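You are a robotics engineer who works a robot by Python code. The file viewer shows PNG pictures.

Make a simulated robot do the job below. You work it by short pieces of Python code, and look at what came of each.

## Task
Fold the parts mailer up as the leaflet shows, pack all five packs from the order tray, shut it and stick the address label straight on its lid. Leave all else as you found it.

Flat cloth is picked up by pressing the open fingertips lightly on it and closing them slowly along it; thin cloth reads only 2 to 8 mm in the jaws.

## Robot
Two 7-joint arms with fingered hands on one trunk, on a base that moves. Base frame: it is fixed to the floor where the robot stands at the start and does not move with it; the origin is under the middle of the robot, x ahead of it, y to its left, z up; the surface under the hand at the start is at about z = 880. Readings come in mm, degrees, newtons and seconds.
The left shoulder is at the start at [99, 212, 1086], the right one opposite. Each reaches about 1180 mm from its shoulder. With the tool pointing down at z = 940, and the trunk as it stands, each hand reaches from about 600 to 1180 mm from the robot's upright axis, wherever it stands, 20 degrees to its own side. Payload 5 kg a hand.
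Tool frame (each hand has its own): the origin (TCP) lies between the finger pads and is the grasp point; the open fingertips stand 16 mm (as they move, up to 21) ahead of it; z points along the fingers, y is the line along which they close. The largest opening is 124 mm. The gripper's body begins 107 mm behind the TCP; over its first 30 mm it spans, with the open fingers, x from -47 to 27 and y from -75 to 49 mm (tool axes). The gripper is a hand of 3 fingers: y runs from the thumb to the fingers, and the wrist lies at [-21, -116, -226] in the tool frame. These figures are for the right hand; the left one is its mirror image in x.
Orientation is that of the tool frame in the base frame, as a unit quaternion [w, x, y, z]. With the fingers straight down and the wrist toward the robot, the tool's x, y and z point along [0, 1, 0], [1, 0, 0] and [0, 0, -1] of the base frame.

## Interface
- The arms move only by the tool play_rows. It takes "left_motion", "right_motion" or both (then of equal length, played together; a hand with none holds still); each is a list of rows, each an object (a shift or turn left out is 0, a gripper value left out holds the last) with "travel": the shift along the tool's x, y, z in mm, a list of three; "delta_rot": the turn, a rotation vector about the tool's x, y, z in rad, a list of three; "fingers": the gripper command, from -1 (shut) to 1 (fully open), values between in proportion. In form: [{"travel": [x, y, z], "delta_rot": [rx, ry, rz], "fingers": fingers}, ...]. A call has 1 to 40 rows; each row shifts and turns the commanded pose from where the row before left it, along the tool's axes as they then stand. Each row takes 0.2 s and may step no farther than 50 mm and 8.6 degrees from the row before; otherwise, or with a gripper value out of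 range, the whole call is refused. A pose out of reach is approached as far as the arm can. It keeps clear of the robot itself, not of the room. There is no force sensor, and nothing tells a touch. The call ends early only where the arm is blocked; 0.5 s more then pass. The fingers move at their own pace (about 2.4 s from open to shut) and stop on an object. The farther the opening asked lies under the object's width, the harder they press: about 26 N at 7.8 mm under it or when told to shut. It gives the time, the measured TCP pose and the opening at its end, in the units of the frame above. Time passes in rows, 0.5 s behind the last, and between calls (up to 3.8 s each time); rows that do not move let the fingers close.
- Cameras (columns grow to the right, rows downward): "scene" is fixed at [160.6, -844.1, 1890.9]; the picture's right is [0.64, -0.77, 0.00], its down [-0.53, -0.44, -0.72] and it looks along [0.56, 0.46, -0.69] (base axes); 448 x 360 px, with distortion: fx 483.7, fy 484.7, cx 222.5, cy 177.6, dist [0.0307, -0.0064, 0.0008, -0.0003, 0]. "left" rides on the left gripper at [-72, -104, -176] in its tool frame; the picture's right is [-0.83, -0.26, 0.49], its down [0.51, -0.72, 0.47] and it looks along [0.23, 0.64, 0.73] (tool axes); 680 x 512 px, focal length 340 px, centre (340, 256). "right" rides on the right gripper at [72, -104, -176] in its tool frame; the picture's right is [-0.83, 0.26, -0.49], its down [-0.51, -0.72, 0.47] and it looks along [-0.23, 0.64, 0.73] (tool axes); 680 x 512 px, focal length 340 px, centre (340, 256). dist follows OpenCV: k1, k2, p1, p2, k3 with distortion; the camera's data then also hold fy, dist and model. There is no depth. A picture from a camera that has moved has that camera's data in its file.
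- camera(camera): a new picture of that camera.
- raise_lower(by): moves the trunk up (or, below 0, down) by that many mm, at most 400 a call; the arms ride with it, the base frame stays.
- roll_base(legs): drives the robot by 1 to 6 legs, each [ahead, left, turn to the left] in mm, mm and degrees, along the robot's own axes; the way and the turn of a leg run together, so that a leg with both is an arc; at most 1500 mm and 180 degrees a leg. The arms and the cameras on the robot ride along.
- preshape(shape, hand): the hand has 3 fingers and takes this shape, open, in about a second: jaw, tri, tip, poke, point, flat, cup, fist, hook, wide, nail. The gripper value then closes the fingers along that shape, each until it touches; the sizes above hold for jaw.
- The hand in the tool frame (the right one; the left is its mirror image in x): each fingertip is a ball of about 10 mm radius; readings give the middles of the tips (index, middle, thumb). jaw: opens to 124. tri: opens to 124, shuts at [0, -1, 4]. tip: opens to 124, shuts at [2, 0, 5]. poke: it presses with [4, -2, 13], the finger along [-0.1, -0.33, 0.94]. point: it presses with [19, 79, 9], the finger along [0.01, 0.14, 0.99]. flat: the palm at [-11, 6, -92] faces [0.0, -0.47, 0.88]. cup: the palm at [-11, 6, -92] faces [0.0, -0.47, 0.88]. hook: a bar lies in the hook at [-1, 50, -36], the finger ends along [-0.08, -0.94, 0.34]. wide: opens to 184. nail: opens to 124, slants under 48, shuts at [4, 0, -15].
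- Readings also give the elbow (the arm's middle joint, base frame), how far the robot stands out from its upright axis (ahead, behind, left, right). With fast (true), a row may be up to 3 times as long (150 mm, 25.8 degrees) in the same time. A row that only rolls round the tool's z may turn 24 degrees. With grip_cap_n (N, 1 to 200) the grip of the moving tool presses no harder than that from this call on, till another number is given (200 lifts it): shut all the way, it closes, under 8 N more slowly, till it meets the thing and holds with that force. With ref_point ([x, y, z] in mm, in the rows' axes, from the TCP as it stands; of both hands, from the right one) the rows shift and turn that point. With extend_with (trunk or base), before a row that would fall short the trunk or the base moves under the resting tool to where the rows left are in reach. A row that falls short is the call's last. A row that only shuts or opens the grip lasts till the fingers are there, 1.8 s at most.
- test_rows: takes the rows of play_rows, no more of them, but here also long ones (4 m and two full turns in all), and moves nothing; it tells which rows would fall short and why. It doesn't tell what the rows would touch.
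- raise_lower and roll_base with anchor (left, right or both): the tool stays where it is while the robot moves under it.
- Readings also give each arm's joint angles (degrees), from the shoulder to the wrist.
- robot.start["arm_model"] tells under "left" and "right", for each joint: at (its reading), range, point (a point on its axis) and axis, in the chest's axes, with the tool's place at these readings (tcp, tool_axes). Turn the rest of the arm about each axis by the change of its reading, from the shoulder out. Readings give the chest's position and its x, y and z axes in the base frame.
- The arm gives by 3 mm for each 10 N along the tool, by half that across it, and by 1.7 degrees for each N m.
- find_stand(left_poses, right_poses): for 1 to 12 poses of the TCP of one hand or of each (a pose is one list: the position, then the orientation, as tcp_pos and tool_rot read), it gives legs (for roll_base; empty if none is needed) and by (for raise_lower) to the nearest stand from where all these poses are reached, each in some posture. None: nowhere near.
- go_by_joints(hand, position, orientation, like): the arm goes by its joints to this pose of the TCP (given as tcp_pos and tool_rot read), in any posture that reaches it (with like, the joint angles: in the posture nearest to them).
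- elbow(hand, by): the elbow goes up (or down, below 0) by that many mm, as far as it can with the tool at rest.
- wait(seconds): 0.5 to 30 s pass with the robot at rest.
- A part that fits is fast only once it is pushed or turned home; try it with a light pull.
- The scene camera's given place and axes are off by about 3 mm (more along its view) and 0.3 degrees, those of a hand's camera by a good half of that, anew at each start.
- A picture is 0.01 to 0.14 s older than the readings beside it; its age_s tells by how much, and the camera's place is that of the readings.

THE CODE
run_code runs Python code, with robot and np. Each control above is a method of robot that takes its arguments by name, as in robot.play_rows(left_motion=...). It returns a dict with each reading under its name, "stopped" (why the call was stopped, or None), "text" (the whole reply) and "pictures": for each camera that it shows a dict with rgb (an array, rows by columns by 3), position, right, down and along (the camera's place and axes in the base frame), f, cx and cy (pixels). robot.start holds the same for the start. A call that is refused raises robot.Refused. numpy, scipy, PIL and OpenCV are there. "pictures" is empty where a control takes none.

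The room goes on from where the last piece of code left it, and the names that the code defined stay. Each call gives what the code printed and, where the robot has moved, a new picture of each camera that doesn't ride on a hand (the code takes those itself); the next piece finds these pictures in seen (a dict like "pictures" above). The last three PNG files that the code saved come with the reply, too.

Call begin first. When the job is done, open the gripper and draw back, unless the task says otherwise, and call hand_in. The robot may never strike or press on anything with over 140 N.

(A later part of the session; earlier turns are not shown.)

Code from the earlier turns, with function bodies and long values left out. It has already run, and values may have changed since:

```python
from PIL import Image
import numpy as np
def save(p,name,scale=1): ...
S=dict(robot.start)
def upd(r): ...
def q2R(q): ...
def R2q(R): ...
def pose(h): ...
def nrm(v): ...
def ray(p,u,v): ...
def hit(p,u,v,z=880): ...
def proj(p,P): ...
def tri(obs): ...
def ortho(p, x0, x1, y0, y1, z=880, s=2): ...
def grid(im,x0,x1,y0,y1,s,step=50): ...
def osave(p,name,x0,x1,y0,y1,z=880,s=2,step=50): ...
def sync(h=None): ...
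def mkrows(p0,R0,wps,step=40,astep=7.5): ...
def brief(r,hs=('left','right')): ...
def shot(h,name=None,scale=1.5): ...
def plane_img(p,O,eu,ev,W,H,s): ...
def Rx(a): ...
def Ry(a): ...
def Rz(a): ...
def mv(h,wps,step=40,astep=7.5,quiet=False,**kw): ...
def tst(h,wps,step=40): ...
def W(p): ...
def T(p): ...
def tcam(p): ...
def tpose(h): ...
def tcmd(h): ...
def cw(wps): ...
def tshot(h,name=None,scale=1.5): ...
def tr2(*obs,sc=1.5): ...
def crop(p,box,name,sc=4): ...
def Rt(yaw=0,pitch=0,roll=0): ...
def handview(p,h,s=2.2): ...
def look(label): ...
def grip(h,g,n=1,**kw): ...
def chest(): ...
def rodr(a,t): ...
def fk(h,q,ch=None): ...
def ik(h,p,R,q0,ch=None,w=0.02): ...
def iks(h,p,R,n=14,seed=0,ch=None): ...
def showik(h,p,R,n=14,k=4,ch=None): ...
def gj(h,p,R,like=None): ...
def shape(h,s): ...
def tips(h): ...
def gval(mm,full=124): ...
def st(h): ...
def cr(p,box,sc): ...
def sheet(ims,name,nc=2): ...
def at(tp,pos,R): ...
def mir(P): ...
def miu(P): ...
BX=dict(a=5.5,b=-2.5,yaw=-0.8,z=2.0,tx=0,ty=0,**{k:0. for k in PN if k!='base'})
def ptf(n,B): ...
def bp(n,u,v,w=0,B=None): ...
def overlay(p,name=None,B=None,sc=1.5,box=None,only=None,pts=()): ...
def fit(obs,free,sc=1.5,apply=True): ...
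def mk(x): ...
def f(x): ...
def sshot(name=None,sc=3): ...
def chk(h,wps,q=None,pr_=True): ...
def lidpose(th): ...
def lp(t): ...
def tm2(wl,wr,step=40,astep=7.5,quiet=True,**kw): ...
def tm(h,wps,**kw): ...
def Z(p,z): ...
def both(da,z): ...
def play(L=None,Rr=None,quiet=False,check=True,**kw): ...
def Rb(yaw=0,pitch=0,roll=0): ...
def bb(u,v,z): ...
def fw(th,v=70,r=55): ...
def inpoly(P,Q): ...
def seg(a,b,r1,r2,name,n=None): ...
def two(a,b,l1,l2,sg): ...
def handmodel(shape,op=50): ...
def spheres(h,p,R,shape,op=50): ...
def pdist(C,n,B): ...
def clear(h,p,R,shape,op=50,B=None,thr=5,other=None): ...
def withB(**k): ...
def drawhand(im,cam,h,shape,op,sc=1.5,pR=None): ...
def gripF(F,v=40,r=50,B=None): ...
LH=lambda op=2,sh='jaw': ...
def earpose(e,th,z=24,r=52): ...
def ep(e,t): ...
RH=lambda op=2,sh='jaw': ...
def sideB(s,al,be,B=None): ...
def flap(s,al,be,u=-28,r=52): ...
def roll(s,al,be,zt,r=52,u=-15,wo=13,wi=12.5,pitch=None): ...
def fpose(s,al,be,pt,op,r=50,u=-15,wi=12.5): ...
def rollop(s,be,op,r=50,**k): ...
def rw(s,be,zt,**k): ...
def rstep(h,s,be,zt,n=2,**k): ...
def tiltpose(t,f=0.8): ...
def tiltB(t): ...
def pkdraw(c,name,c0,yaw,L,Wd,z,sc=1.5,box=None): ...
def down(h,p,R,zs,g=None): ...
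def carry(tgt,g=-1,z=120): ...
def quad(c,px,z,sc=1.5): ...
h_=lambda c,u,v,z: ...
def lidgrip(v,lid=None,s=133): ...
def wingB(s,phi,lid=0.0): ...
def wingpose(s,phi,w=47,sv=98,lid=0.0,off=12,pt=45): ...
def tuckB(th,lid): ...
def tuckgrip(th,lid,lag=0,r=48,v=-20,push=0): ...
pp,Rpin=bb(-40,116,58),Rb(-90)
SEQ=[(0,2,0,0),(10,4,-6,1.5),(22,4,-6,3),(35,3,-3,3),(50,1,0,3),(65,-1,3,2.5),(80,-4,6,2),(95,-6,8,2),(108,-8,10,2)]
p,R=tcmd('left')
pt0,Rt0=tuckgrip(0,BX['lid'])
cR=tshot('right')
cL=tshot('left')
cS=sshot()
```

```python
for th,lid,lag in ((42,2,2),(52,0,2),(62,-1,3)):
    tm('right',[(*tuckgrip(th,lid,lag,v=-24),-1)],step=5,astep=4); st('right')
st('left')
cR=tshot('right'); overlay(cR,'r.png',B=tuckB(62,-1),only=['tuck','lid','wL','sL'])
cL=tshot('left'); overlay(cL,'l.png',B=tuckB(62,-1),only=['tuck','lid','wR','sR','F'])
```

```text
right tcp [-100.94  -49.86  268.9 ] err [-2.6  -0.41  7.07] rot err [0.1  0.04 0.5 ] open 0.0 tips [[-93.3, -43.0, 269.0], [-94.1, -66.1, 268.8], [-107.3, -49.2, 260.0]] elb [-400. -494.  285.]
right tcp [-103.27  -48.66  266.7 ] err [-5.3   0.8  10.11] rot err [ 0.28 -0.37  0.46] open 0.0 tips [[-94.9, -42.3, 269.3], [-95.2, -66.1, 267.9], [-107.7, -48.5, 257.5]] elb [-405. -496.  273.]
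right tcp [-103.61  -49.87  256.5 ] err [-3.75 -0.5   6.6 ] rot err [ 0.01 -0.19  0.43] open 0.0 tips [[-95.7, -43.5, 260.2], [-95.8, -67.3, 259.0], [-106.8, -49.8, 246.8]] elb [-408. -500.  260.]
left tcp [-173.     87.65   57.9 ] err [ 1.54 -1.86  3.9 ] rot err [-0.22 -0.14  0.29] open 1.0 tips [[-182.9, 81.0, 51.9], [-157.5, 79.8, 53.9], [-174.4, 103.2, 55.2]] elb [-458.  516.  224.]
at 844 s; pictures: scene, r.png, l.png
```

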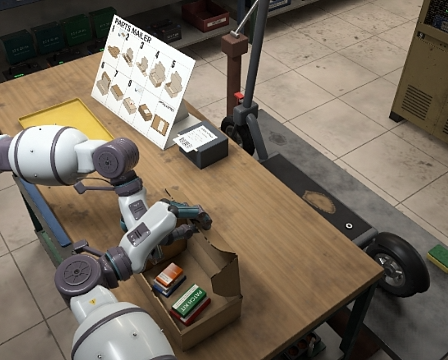

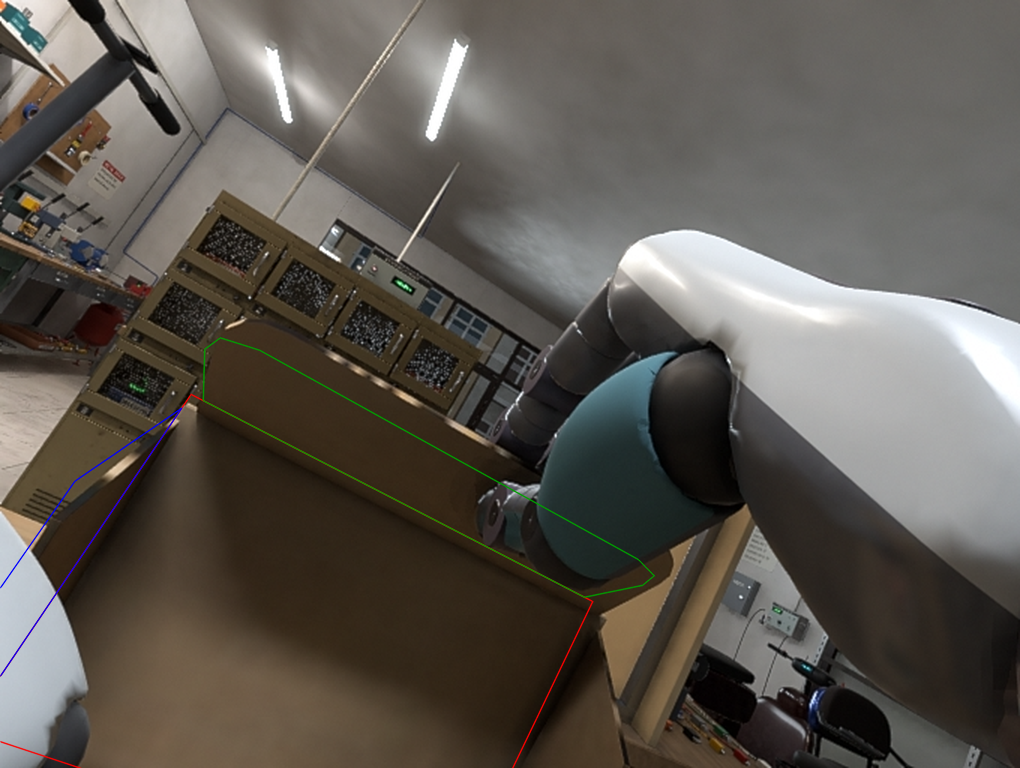

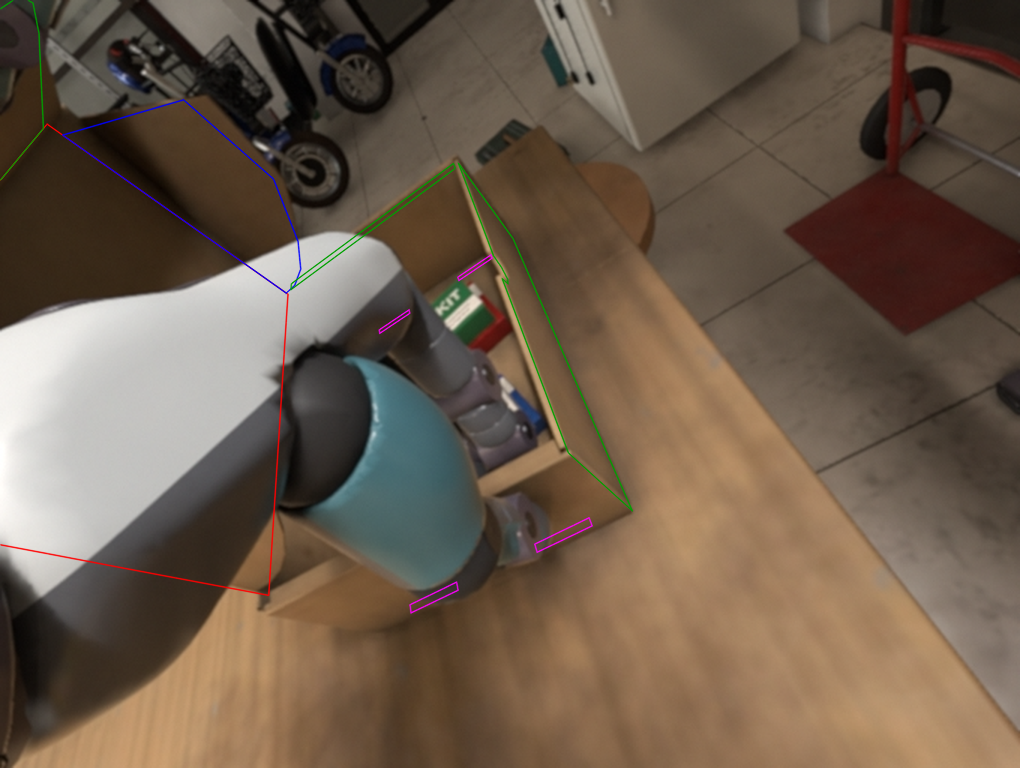

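```python
for th,lid,lag in ((74,-2,6),(86,-4,8),(98,-6,10),(110,-8,13)):
    tm('right',[(*tuckgrip(th,lid,lag,v=-24),-1)],step=5,astep=4); st('right')
st('left'); print(np.round(S['right_joint angles']))
cR=tshot('right'); overlay(cR,'r.png',B=tuckB(104,-5),only=['tuck','lid','wL','sL'])
cL=tshot('left'); overlay(cL,'l.png',B=tuckB(104,-5),only=['tuck','lid','wR','sR','F'])
cS=sshot(); overlay(cS,'s.png',B=tuckB(104,-5),sc=6,box=(130,160,280,345),only=['tuck','lid','wR','sR'])
```

```text
right tcp [-103.52  -48.51  245.6 ] err [-2.3   0.79  4.62] rot err [ 0.08 -0.11  0.39] open 0.0 tips [[-96.2, -42.1, 250.3], [-96.1, -65.9, 249.3], [-105.4, -48.2, 234.4]] elb [-417. -499.  237.]
right tcp [-101.1   -49.18  236.4 ] err [-2.98  0.28  4.33] rot err [ 0.   -0.11  0.37] open 0.0 tips [[-94.5, -42.8, 242.0], [-94.3, -66.6, 241.2], [-101.4, -49.0, 225.0]] elb [-417. -494.  225.]
right tcp [-95.68 -49.95 226.5 ] err [-2.14 -0.27  3.75] rot err [-0.09 -0.32  0.32] open 0.0 tips [[-89.9, -43.5, 233.0], [-89.6, -67.3, 232.3], [-94.3, -49.8, 215.2]] elb [-419. -490.  210.]
right tcp [-90.68 -50.21 217.9 ] err [-3.24 -0.22  4.56] rot err [-0.21 -0.45  0.3 ] open 0.0 tips [[-85.8, -43.7, 225.0], [-85.4, -67.5, 224.6], [-88.0, -50.2, 206.9]] elb [-420. -484.  198.]
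left tcp [-173.     87.65   57.8 ] err [ 1.54 -1.86  3.8 ] rot err [-0.22 -0.14  0.29] open 1.0 tips [[-182.9, 81.0, 51.8], [-157.5, 79.8, 53.8], [-174.4, 103.2, 55.1]] elb [-458.  516.  224.]
[ 95.  36. -97. 114. -61. -91. 102.]
at 848 s; pictures: scene, r.png, l.png, s.png
```

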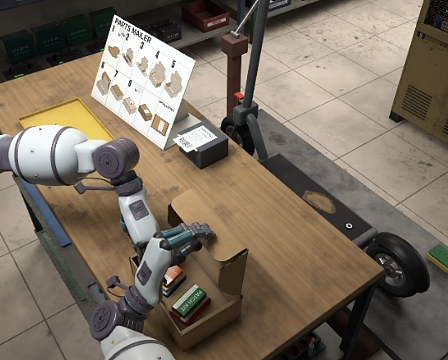

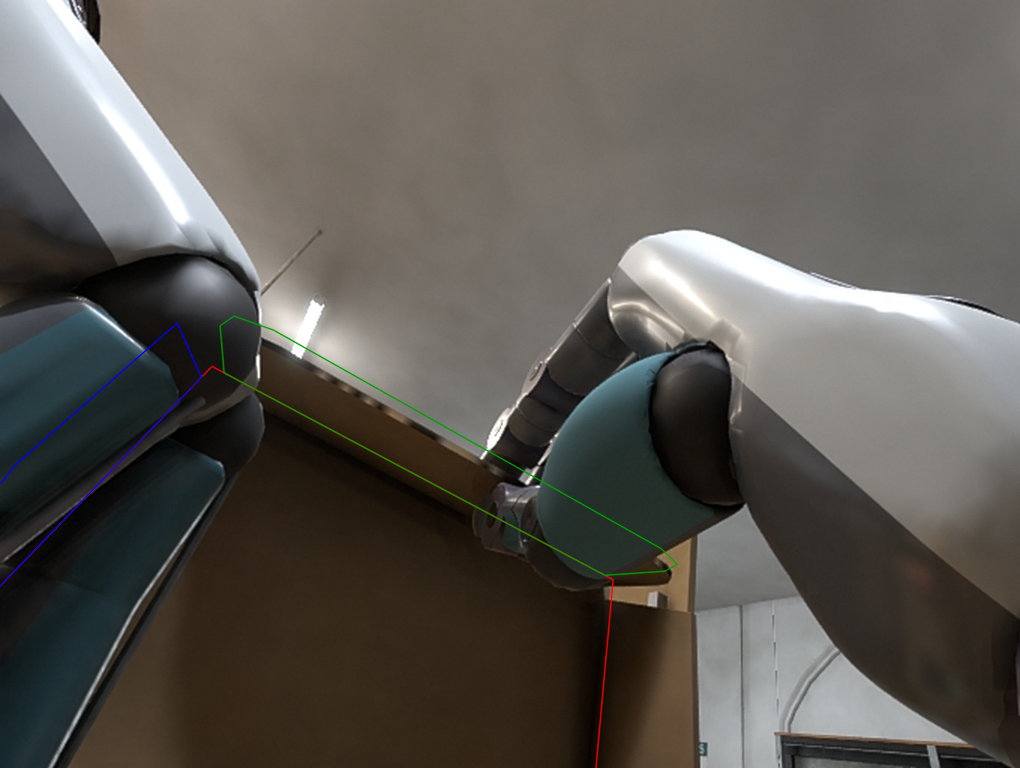

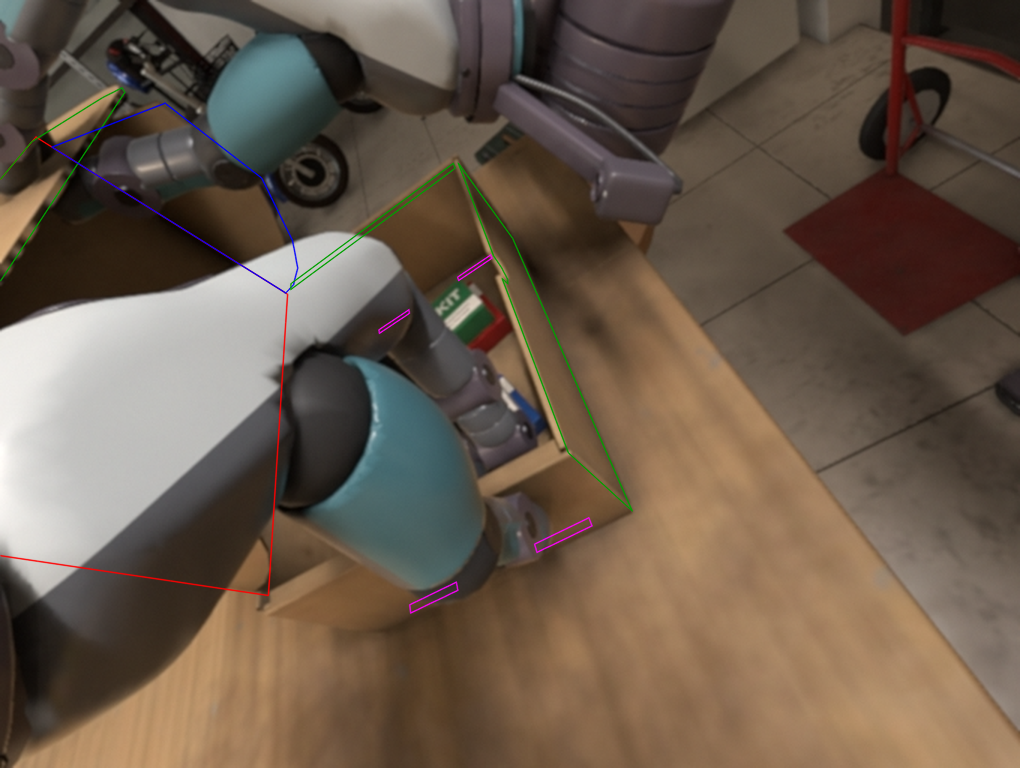

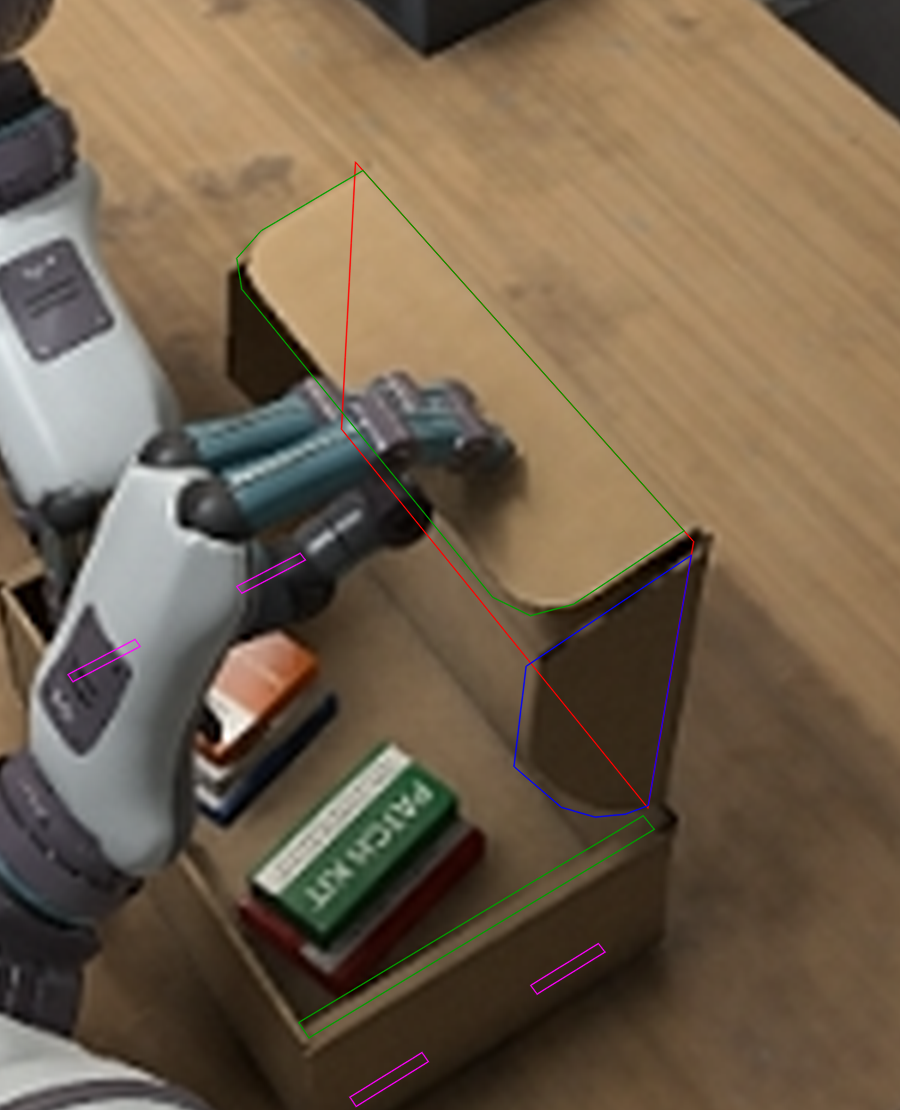

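```python
for th,lid,lag in ((98,-6,10),(86,-4,8),(74,-2,6),(64,0,4)):
    tm('right',[(*tuckgrip(th,lid,lag,v=-24),-1)],step=8,astep=6); st('right')
grip('right',gval(40),4)
p,R=tcmd('right'); tm('right',[(p-R[:,2]*60,R,None)],step=20); st('right')
cR=tshot('right'); overlay(cR,'r.png',B=tuckB(62,1),only=['tuck','lid','wL','sL'])
cL=tshot('left'); overlay(cL,'l.png',B=tuckB(62,1),only=['tuck','lid','wR','sR','F'])
cS=sshot(); overlay(cS,'s.png',B=tuckB(62,1),sc=6,box=(130,160,280,345),only=['tuck','lid','wR','sR'])
```

```text
right tcp [-94.54 -50.4  225.7 ] err [-1.01 -0.72  2.95] rot err [-0.01 -0.31 -0.02] open 0.0 tips [[-88.2, -41.8, 231.6], [-89.0, -65.8, 231.9], [-92.6, -49.2, 213.7]] elb [-417. -490.  207.]
right tcp [-99.98 -50.86 234.2 ] err [-1.86 -1.41  2.13] rot err [ 0.02 -0.27 -0.04] open 0.0 tips [[-92.9, -42.3, 239.2], [-93.6, -66.3, 239.4], [-99.7, -49.6, 222.1]] elb [-419. -495.  221.]
right tcp [-102.88  -49.91  241.3 ] err [-1.67 -0.6   0.32] rot err [ 0.01  0.31 -0.02] open 0.0 tips [[-95.1, -41.4, 245.3], [-95.6, -66.1, 245.2], [-104.4, -48.5, 229.3]] elb [-415. -498.  237.]
right tcp [-104.85  -50.27  248.7 ] err [-1.15 -1.08  1.08] rot err [ 0.14 -0.02  0.16] open 0.0 tips [[-97.5, -41.8, 252.2], [-97.2, -66.4, 251.7], [-107.6, -50.2, 238.1]] elb [-416. -497.  249.]
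right tcp [-153.87  -46.34  277.1 ] err [ 1.52  0.31 -0.9 ] rot err [ 0.19 -0.19  0.1 ] open 41.8 tips [[-134.7, -39.5, 300.7], [-135.2, -62.5, 300.8], [-167.2, -45.2, 249.0]] elb [-407. -496.  252.]
at 855 s; pictures: scene, r.png, l.png, s.png
```

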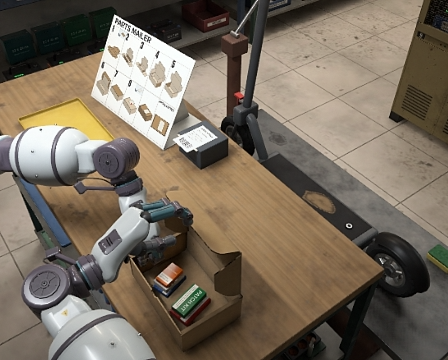

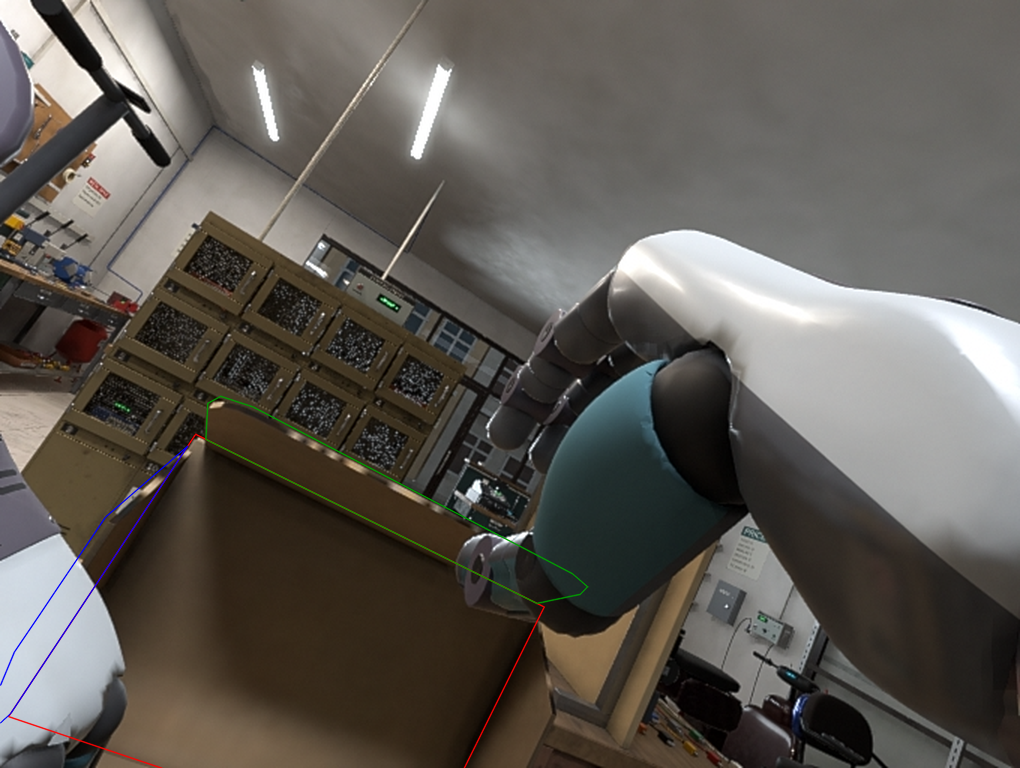

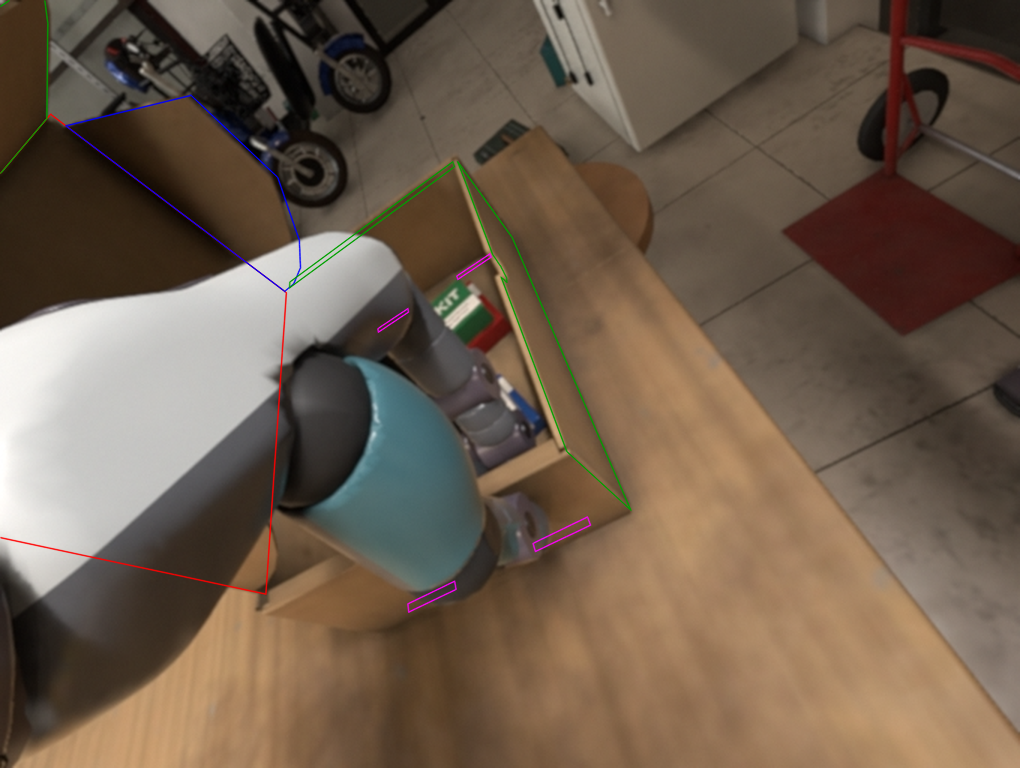

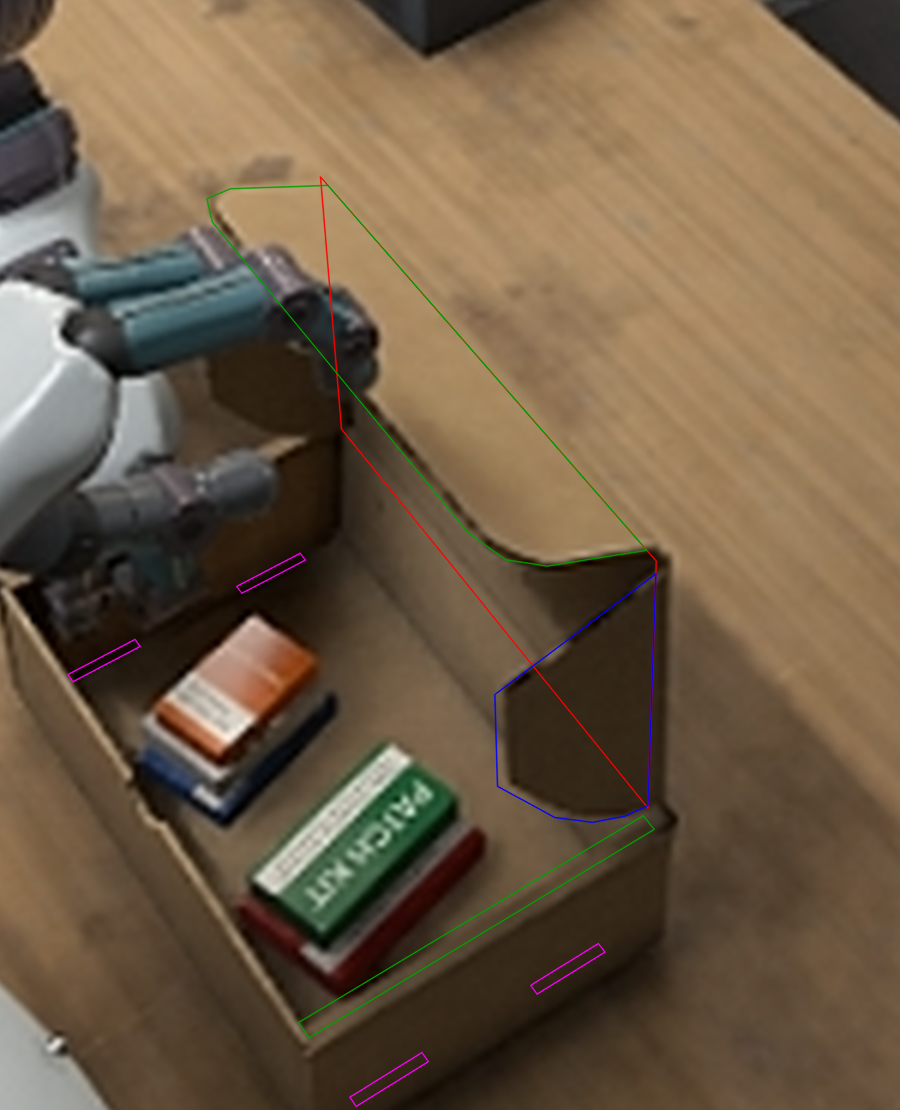

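```python
BX['tuck']=62; BX['lid']=1
def pliers(th,lid=1,r=48,v=-15,pt=-8,off=11.5,opmax=44,sq=0):
    B=tuckB(th,lid); Tp=bp('tuck',300+r,v,-off,B); R=Rb(0,pt)
    n=bp('lid',200,0,-1,B)-bp('lid',200,0,0,B); P0=bp('lid',200,0,-12,B)
    L=((P0-Tp)@n)/(R[:,1]@n); op=min(L-21,opmax) if th>105 else opmax
    return at([0,-(op/2+10.5),3],Tp,R),R,op
for th in (50,62,75,90,105,120,135,148,158):
    p,R,op=pliers(th); print(th,np.round(p),round(op),clear('right',p,R,'jaw',op,B=tuckB(th,1),thr=5,other=LH(10)))
p50,R50,op=pliers(50)
pc,Rc=tcmd('right')
way=[(pc+[0,0,45],Rb(0,35)),(p50+[-10,0,45],Rb(0,5)),(p50+[0,0,15],R50)]
print(tst('right',cw(way+[pliers(th)[:2] for th in (62,90,120,158)]))['text'][:200])
for t in np.linspace(0,1,4):
    print(clear('right',way[0][0]*(1-t)+way[1][0]*t,Rb(0,35-30*t),'jaw',44,thr=10))
```

```text
50 [-57. -42. 262.] 44 t3-tuck:4 tT-tuck:-1
62 [-65. -42. 255.] 44 t3-tuck:5 tT-tuck:-1
75 [-71. -42. 246.] 44 tT-tuck:-1
90 [-75. -42. 234.] 44 iT-lid:3 mT-lid:3 tT-tuck:-1
105 [-77. -42. 221.] 44 iT-lid:1 mT-lid:1 tT-tuck:-1
120 [-77. -41. 209.] 39 i3-lid:4 iT-lid:-2 m3-lid:4 mT-lid:-2 tT-tuck:-1
135 [-74. -42. 197.] 34 i3-lid:4 iT-lid:-2 m3-lid:4 mT-lid:-2 tT-tuck:-1
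148 [-71. -42. 189.] 27 i3-lid:4 iT-lid:-2 m3-lid:4 mT-lid:-2 tT-tuck:-1
158 [-67. -42. 184.] 20 i3-lid:5 iT-lid:-2 m3-lid:5 mT-lid:-2 t3-tuck:5 tT-tuck:-1
every row is in reach
right fingertips at the last pose, as now bent (base frame): [[700.0, -396.0, 1055.0], [693.0, -419.0, 1055.0], [640.0, -387.0, 1065.0]]
every row is in reach
right fingertips at the last pose, as now bent (base frame): [[700.0, -396.0, 1055.0], [693.0, -419.0, 1055.0], [640.0, -387.0, 1065.0]]
at 855 s; pictures: scene
```

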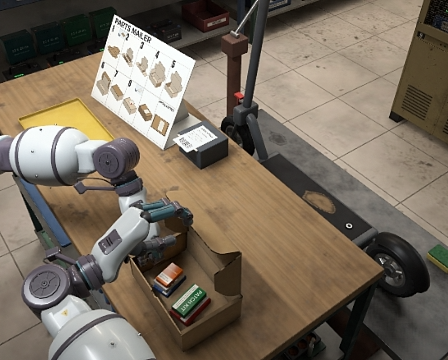

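```python
tm('right',[(*w,gval(45)) for w in way],step=25); st('right'); print(np.round(S['right_joint angles']))
cR=tshot('right'); overlay(cR,'r2.png',B=tuckB(62,1),only=['tuck','lid','wL','sL'])
for th in (62,75,90,105,120):
    p,R,op=pliers(th); tm('right',[(p,R,None)],step=6); st('right')
cR=tshot('right'); overlay(cR,'r.png',B=tuckB(118,1),only=['tuck','lid','wL','sL'])
cL=tshot('left'); overlay(cL,'l.png',B=tuckB(118,1),only=['tuck','lid','wR','sR','F'])
```

```text
right tcp [-57.34 -43.46 277.3 ] err [-0.24 -1.   -0.  ] rot err [ 0.07  0.28 -0.04] open 45.4 tips [[-25.9, -37.2, 267.9], [-26.8, -60.8, 268.2], [-89.3, -41.7, 278.6]] elb [-344. -403.  324.]
[ 112.   24.  -61.   92.   58. -103.   58.]
right tcp [-64.43 -42.15 256.2 ] err [ 0.19 -0.06  0.95] rot err [0.   0.19 0.06] open 45.3 tips [[-33.0, -35.9, 246.9], [-33.9, -59.4, 247.1], [-96.4, -40.4, 257.5]] elb [-348. -409.  312.]
right tcp [-71.46 -41.55 244.6 ] err [-0.53  0.23 -1.43] rot err [0.   0.19 0.06] open 45.7 tips [[-40.0, -35.3, 235.3], [-40.9, -58.8, 235.5], [-105.5, -40.6, 245.7]] elb [-353. -408.  301.]
right tcp [-76.85 -42.21 234.2 ] err [-1.44 -0.65  0.25] rot err [-0.01  0.36  0.13] open 44.5 tips [[-45.5, -35.9, 224.8], [-46.3, -59.5, 225.1], [-110.9, -41.3, 235.4]] elb [-353. -415.  298.]
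right tcp [-77.69 -41.69 223.2 ] err [-1.07 -0.19  2.08] rot err [-0.09  0.26  0.06] open 45.4 tips [[-46.3, -35.4, 213.8], [-47.2, -59.0, 214.1], [-111.1, -40.3, 225.1]] elb [-356. -419.  288.]
right tcp [-78.41 -42.58 211.7 ] err [-1.46 -1.09  2.94] rot err [-0.01  0.35  0.06] open 44.1 tips [[-47.0, -36.3, 202.3], [-47.9, -59.9, 202.6], [-111.9, -40.6, 212.5]] elb [-356. -418.  283.]
at 863 s; pictures: scene, r2.png, r.png, l.png
```

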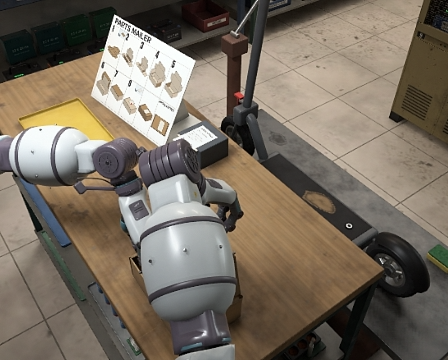

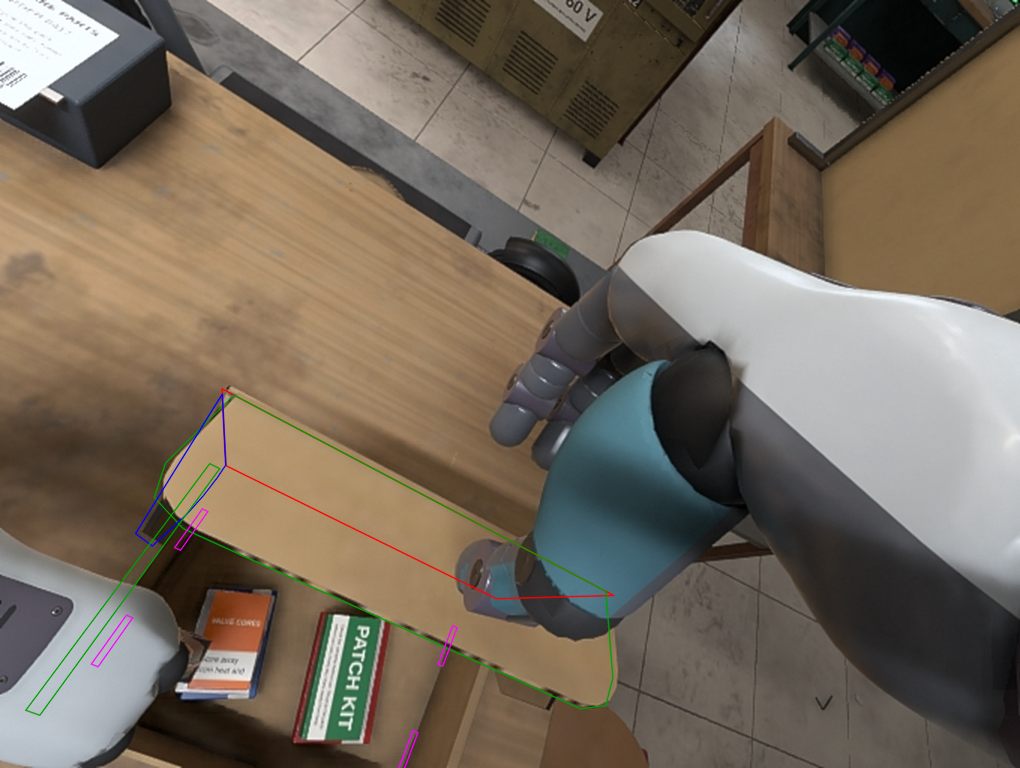

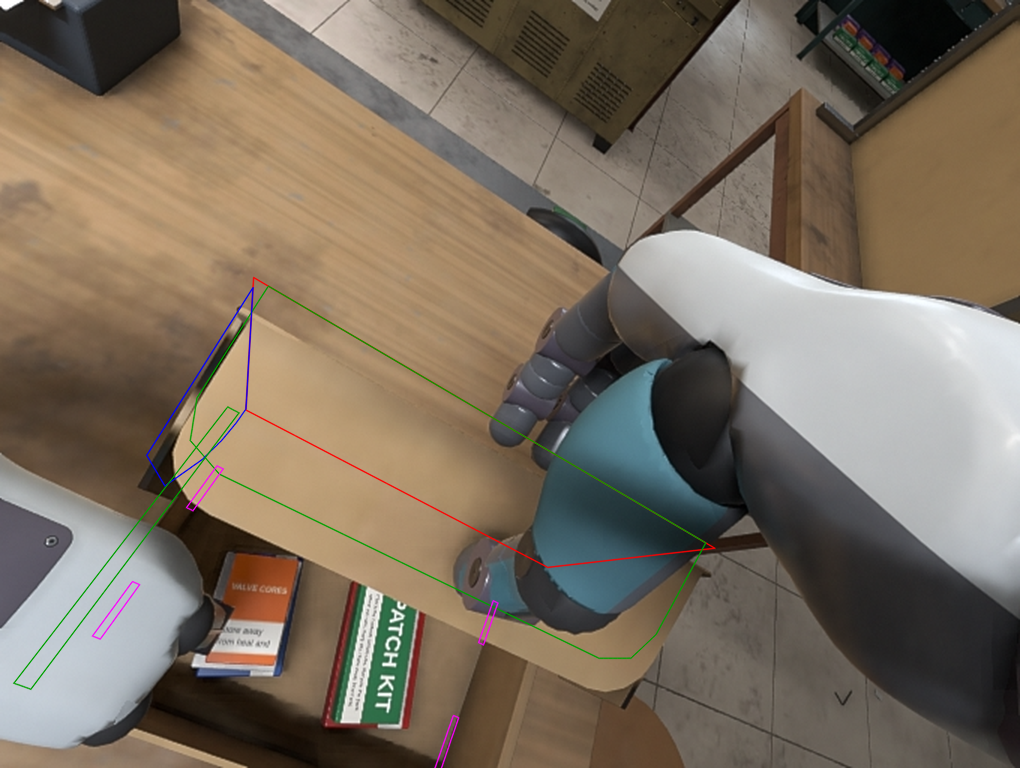

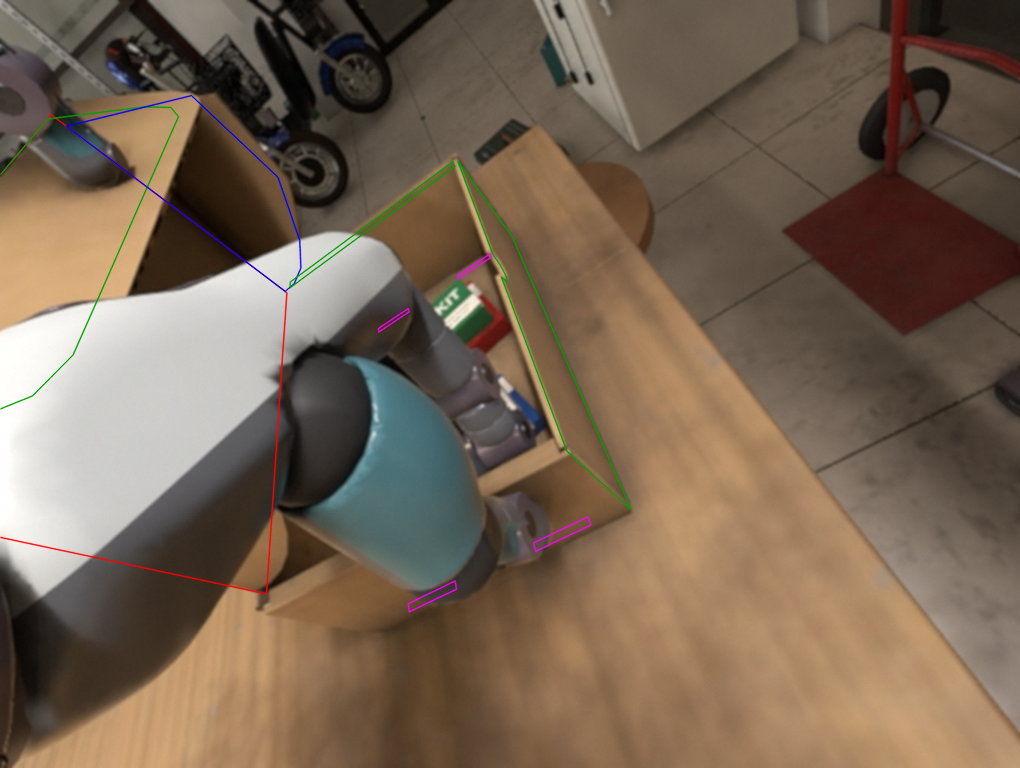

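```python
BX['tuck']=110; BX['lid']=7
fit([(cR,'lid',300,-110,711,575),(cR,'wL',269,173,140,487),(cL,'wR',269,-173,214,92),(cR,'tuck',366,85,196,509),(cR,'tuck',366,-85,596,691),(cL,'tuck',366,-85,197,118),(cR,'wR',269,-173,625,707)],['lid','tuck'])
def loc(n,P,B=None):
    R,t=ptf(n,B or BX); return R.T@(np.array(P)-t)
print(loc('tuck',tips('right')[2]),loc('lid',tips('right')[0]))
overlay(cR,'r.png',only=['tuck','lid','wL','sL','wR'])
```

```text
{'lid': 5.7, 'tuck': 115.2} res [[-1.0, -0.0], [-11.0, -4.0], [-0.0, 1.0], [3.0, -5.0], [-7.0, -6.0], [1.0, -11.0], [-5.0, 2.0]]
[339.97 -15.8  -10.37] [276.22  -8.34 -22.8 ]
at 863 s; pictures: r.png
```

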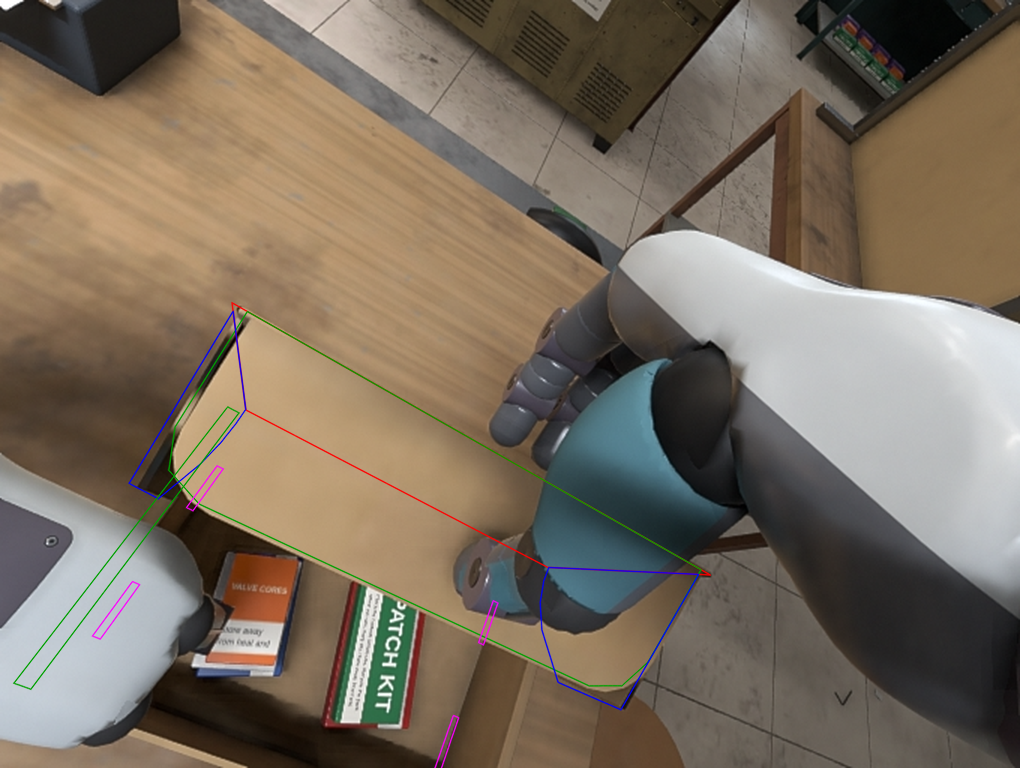

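```python
for th in (124,132):
    p,R,op=pliers(th,lid=5,r=42); tm('right',[(p+[0,0,-2],R,gval(op+1),3)],step=6); st('right')
cR=tshot('right'); cL=tshot('left')
a=overlay(cR,None,B=tuckB(130,5),only=['x'],sc=4,box=(70,170,230,350)); b=overlay(cR,None,B=tuckB(130,5),only=['x'],sc=4,box=(370,330,500,510))
Image.fromarray(np.hstack([a,b])).save('r.png')
overlay(cL,'l.png',B=tuckB(130,5),only=['tuck','wR'],sc=3,box=(0,20,320,260))
overlay(cR,'r2.png',B=tuckB(130,5),only=['tuck','lid','wL','wR'])
```

```text
right tcp [-83.51 -41.01 206.9 ] err [-0.62  0.19  2.91] rot err [-0.01  0.35  0.06] open 40.0 tips [[-56.3, -34.1, 197.4], [-56.8, -59.0, 198.9], [-112.8, -39.5, 208.4]] elb [-360. -420.  280.]
right tcp [-81.71 -40.79 201.2 ] err [-0.42  0.48  2.44] rot err [0.06 0.44 0.05] open 40.5 tips [[-54.6, -33.9, 191.7], [-55.0, -58.8, 193.2], [-111.0, -39.3, 202.7]] elb [-359. -421.  278.]
at 866 s; pictures: scene, r.png, l.png, r2.png
```

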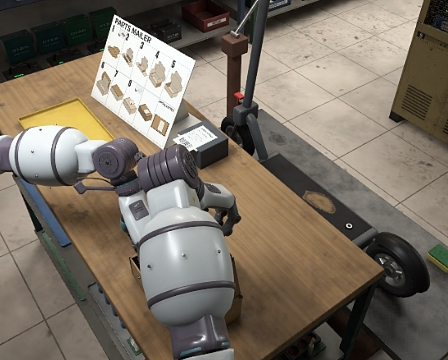

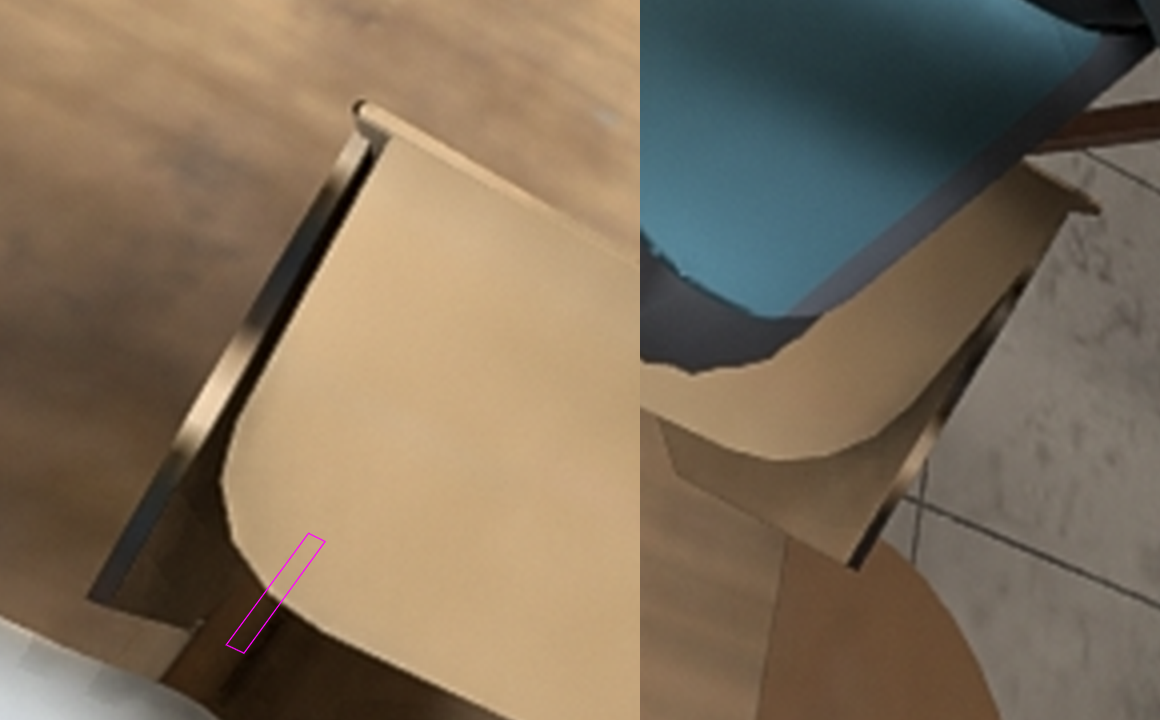

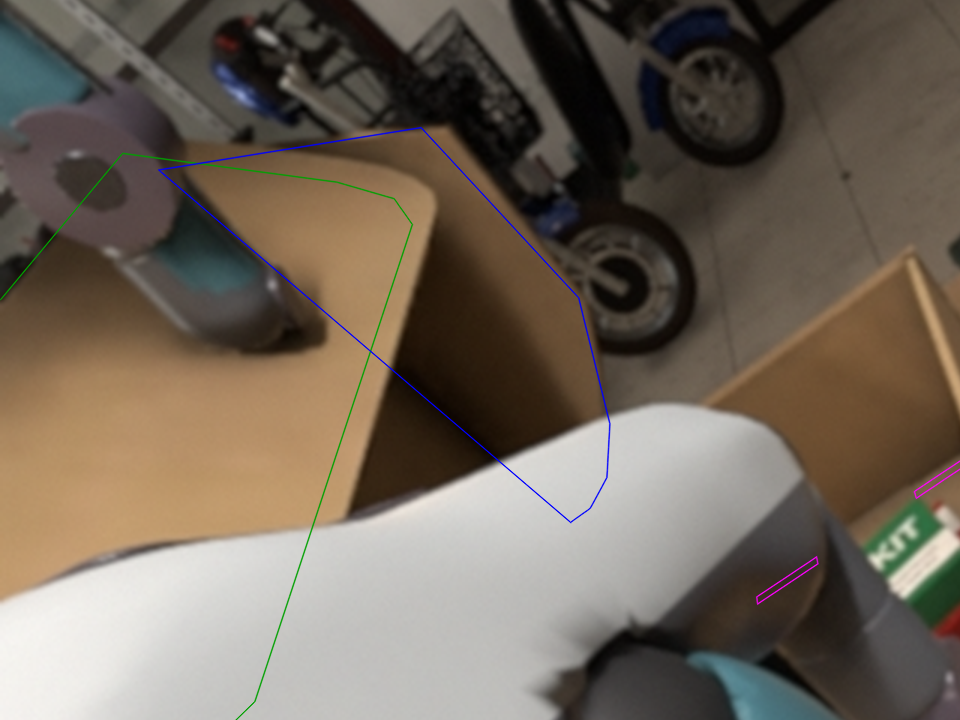

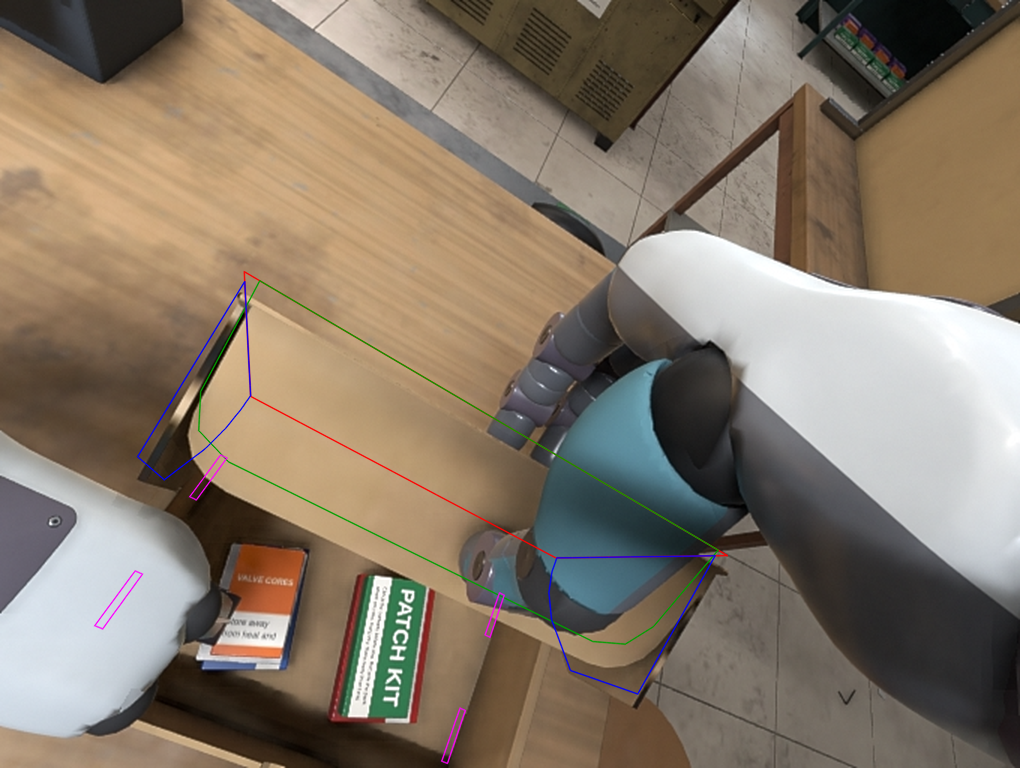

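```python
BX['tuck']=128; BX['lid']=9
fit([(cR,'lid',300,-110,726,574),(cR,'lid',300,110,240,294),(cR,'wL',269,173,139,479),(cR,'wR',269,-173,636,707),(cR,'tuck',366,85,222,489),(cR,'tuck',366,-85,594,665)],['lid','tuck','wL','wR'])
print(loc('tuck',tips('right')[2]),loc('lid',tips('right')[0]))
def pliers2(lam,th,r=37,v=-15,rel=-17,off=10.8,offF=11.8):
    B=tuckB(th,lam); Tp=bp('tuck',300+r,v,-off,B); R=Rb(0,lam+rel)
    n=bp('lid',200,0,-1,B)-bp('lid',200,0,0,B); P0=bp('lid',200,0,-offF,B)
    L=((P0-Tp)@n)/(R[:,1]@n)
    return at([0,-L/2,3],Tp,R),R,L-19.5
for lam in (9,20,35,50,60,65,69):
    p,R,op=pliers2(lam,112); B=tuckB(112,lam); print(lam,np.round(p),round(op,1),'tip',np.round(loc('base',bp('tuck',366,0,0,B))),clear('right',p,R,'jaw',op,B=B,thr=5))
print(tst('right',cw([pliers2(l,112)[:2] for l in (9,20,35,50,60,69)]))['text'][:100])
```

```text
{'lid': 7.7, 'tuck': 124.4, 'wL': 95.7, 'wR': 91.2} res [[-2.0, -3.0], [-9.0, -7.0], [1.0, -1.0], [-1.0, 2.0], [-10.0, -6.0], [-5.0, -1.0]]
[338.77 -14.47  -7.05] [265.79  -6.31 -18.26]
9 [-92. -41. 213.] 32.8 tip [ -2.  -0. 188.] iT-lid:-1 mT-lid:-1 tT-tuck:-1
20 [-117.  -40.  204.] 32.8 tip [-22.   0. 171.] iT-lid:-1 mT-lid:-1 tT-tuck:-1
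35 [-149.  -38.  184.] 32.8 tip [-44.  -0. 141.] iT-lid:-1 mT-lid:-1 tT-tuck:-1
50 [-174.  -37.  157.] 32.8 tip [-57.   0. 108.] iT-lid:-1 mT-lid:-1 tT-tuck:-1
60 [-186.  -36.  136.] 32.8 tip [-61.  -0.  84.] iT-lid:-1 mT-lid:-1 tT-tuck:-1
65 [-191.  -36.  124.] 32.8 tip [-61.  -0.  72.] iT-lid:-1 mT-lid:-1 tT-tuck:-1
69 [-194.  -36.  115.] 32.8 tip [-61.   0.  62.] iT-lid:-1 mT-lid:-1 tT-tuck:-1
every row is in reach
right fingertips at the last pose, as now bent (base frame): [[571.0, -359.0, 1014.0], [563.0, -382.0, 1014.0], [533.0, -356.0, 970.0]]
every row is in reach
right fingertips at the last pose, as now bent (base frame): [[571.0, -359.0,
at 868 s; pictures: scene
```

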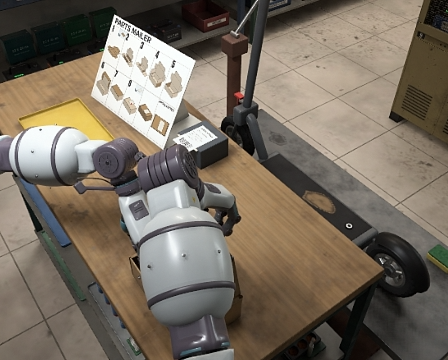

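```python
p,R,op=pliers2(7,114); tm('right',[(p,R,gval(36),4)],step=5); st('right')
grip('left',gval(36),4)
tm('left',[(pp+[-6,0,30],Rpin,None),(pp+[-14,0,70],Rpin,None),(np.array([-175,215,110.]),Rt(-85,22),None)],step=20); st('left'); st('right')
cR=tshot('right'); overlay(cR,'r.png',B=tuckB(112,7),only=['tuck','lid','wL','wR','sL','sR','F'])
cL=tshot('left'); overlay(cL,'l.png',B=tuckB(112,7),only=['tuck','wL','wR','sR','sL','F'])
```

```text
right tcp [-86.08 -39.26 211.5 ] err [ 0.57  1.76 -0.91] rot err [ 0.14 -0.07 -0.14] open 36.9 tips [[-59.2, -32.4, 201.3], [-60.7, -56.5, 201.3], [-116.6, -38.1, 212.5]] elb [-357. -416.  284.]
left tcp [-173.94  213.31  110.4 ] err [ 1.06 -1.69  0.4 ] rot err [ 0.14  0.05 -0.  ] open 37.0 tips [[-178.9, 184.8, 116.1], [-157.0, 187.4, 116.0], [-176.1, 239.0, 95.6]] elb [-562.  604.  221.]
right tcp [-85.93 -39.01 211.  ] err [ 0.71  2.   -1.41] rot err [ 0.14 -0.07 -0.14] open 33.8 tips [[-60.3, -31.1, 202.4], [-62.1, -55.8, 201.7], [-113.5, -37.9, 211.8]] elb [-357. -416.  282.]
at 877 s; pictures: scene, r.png, l.png
```

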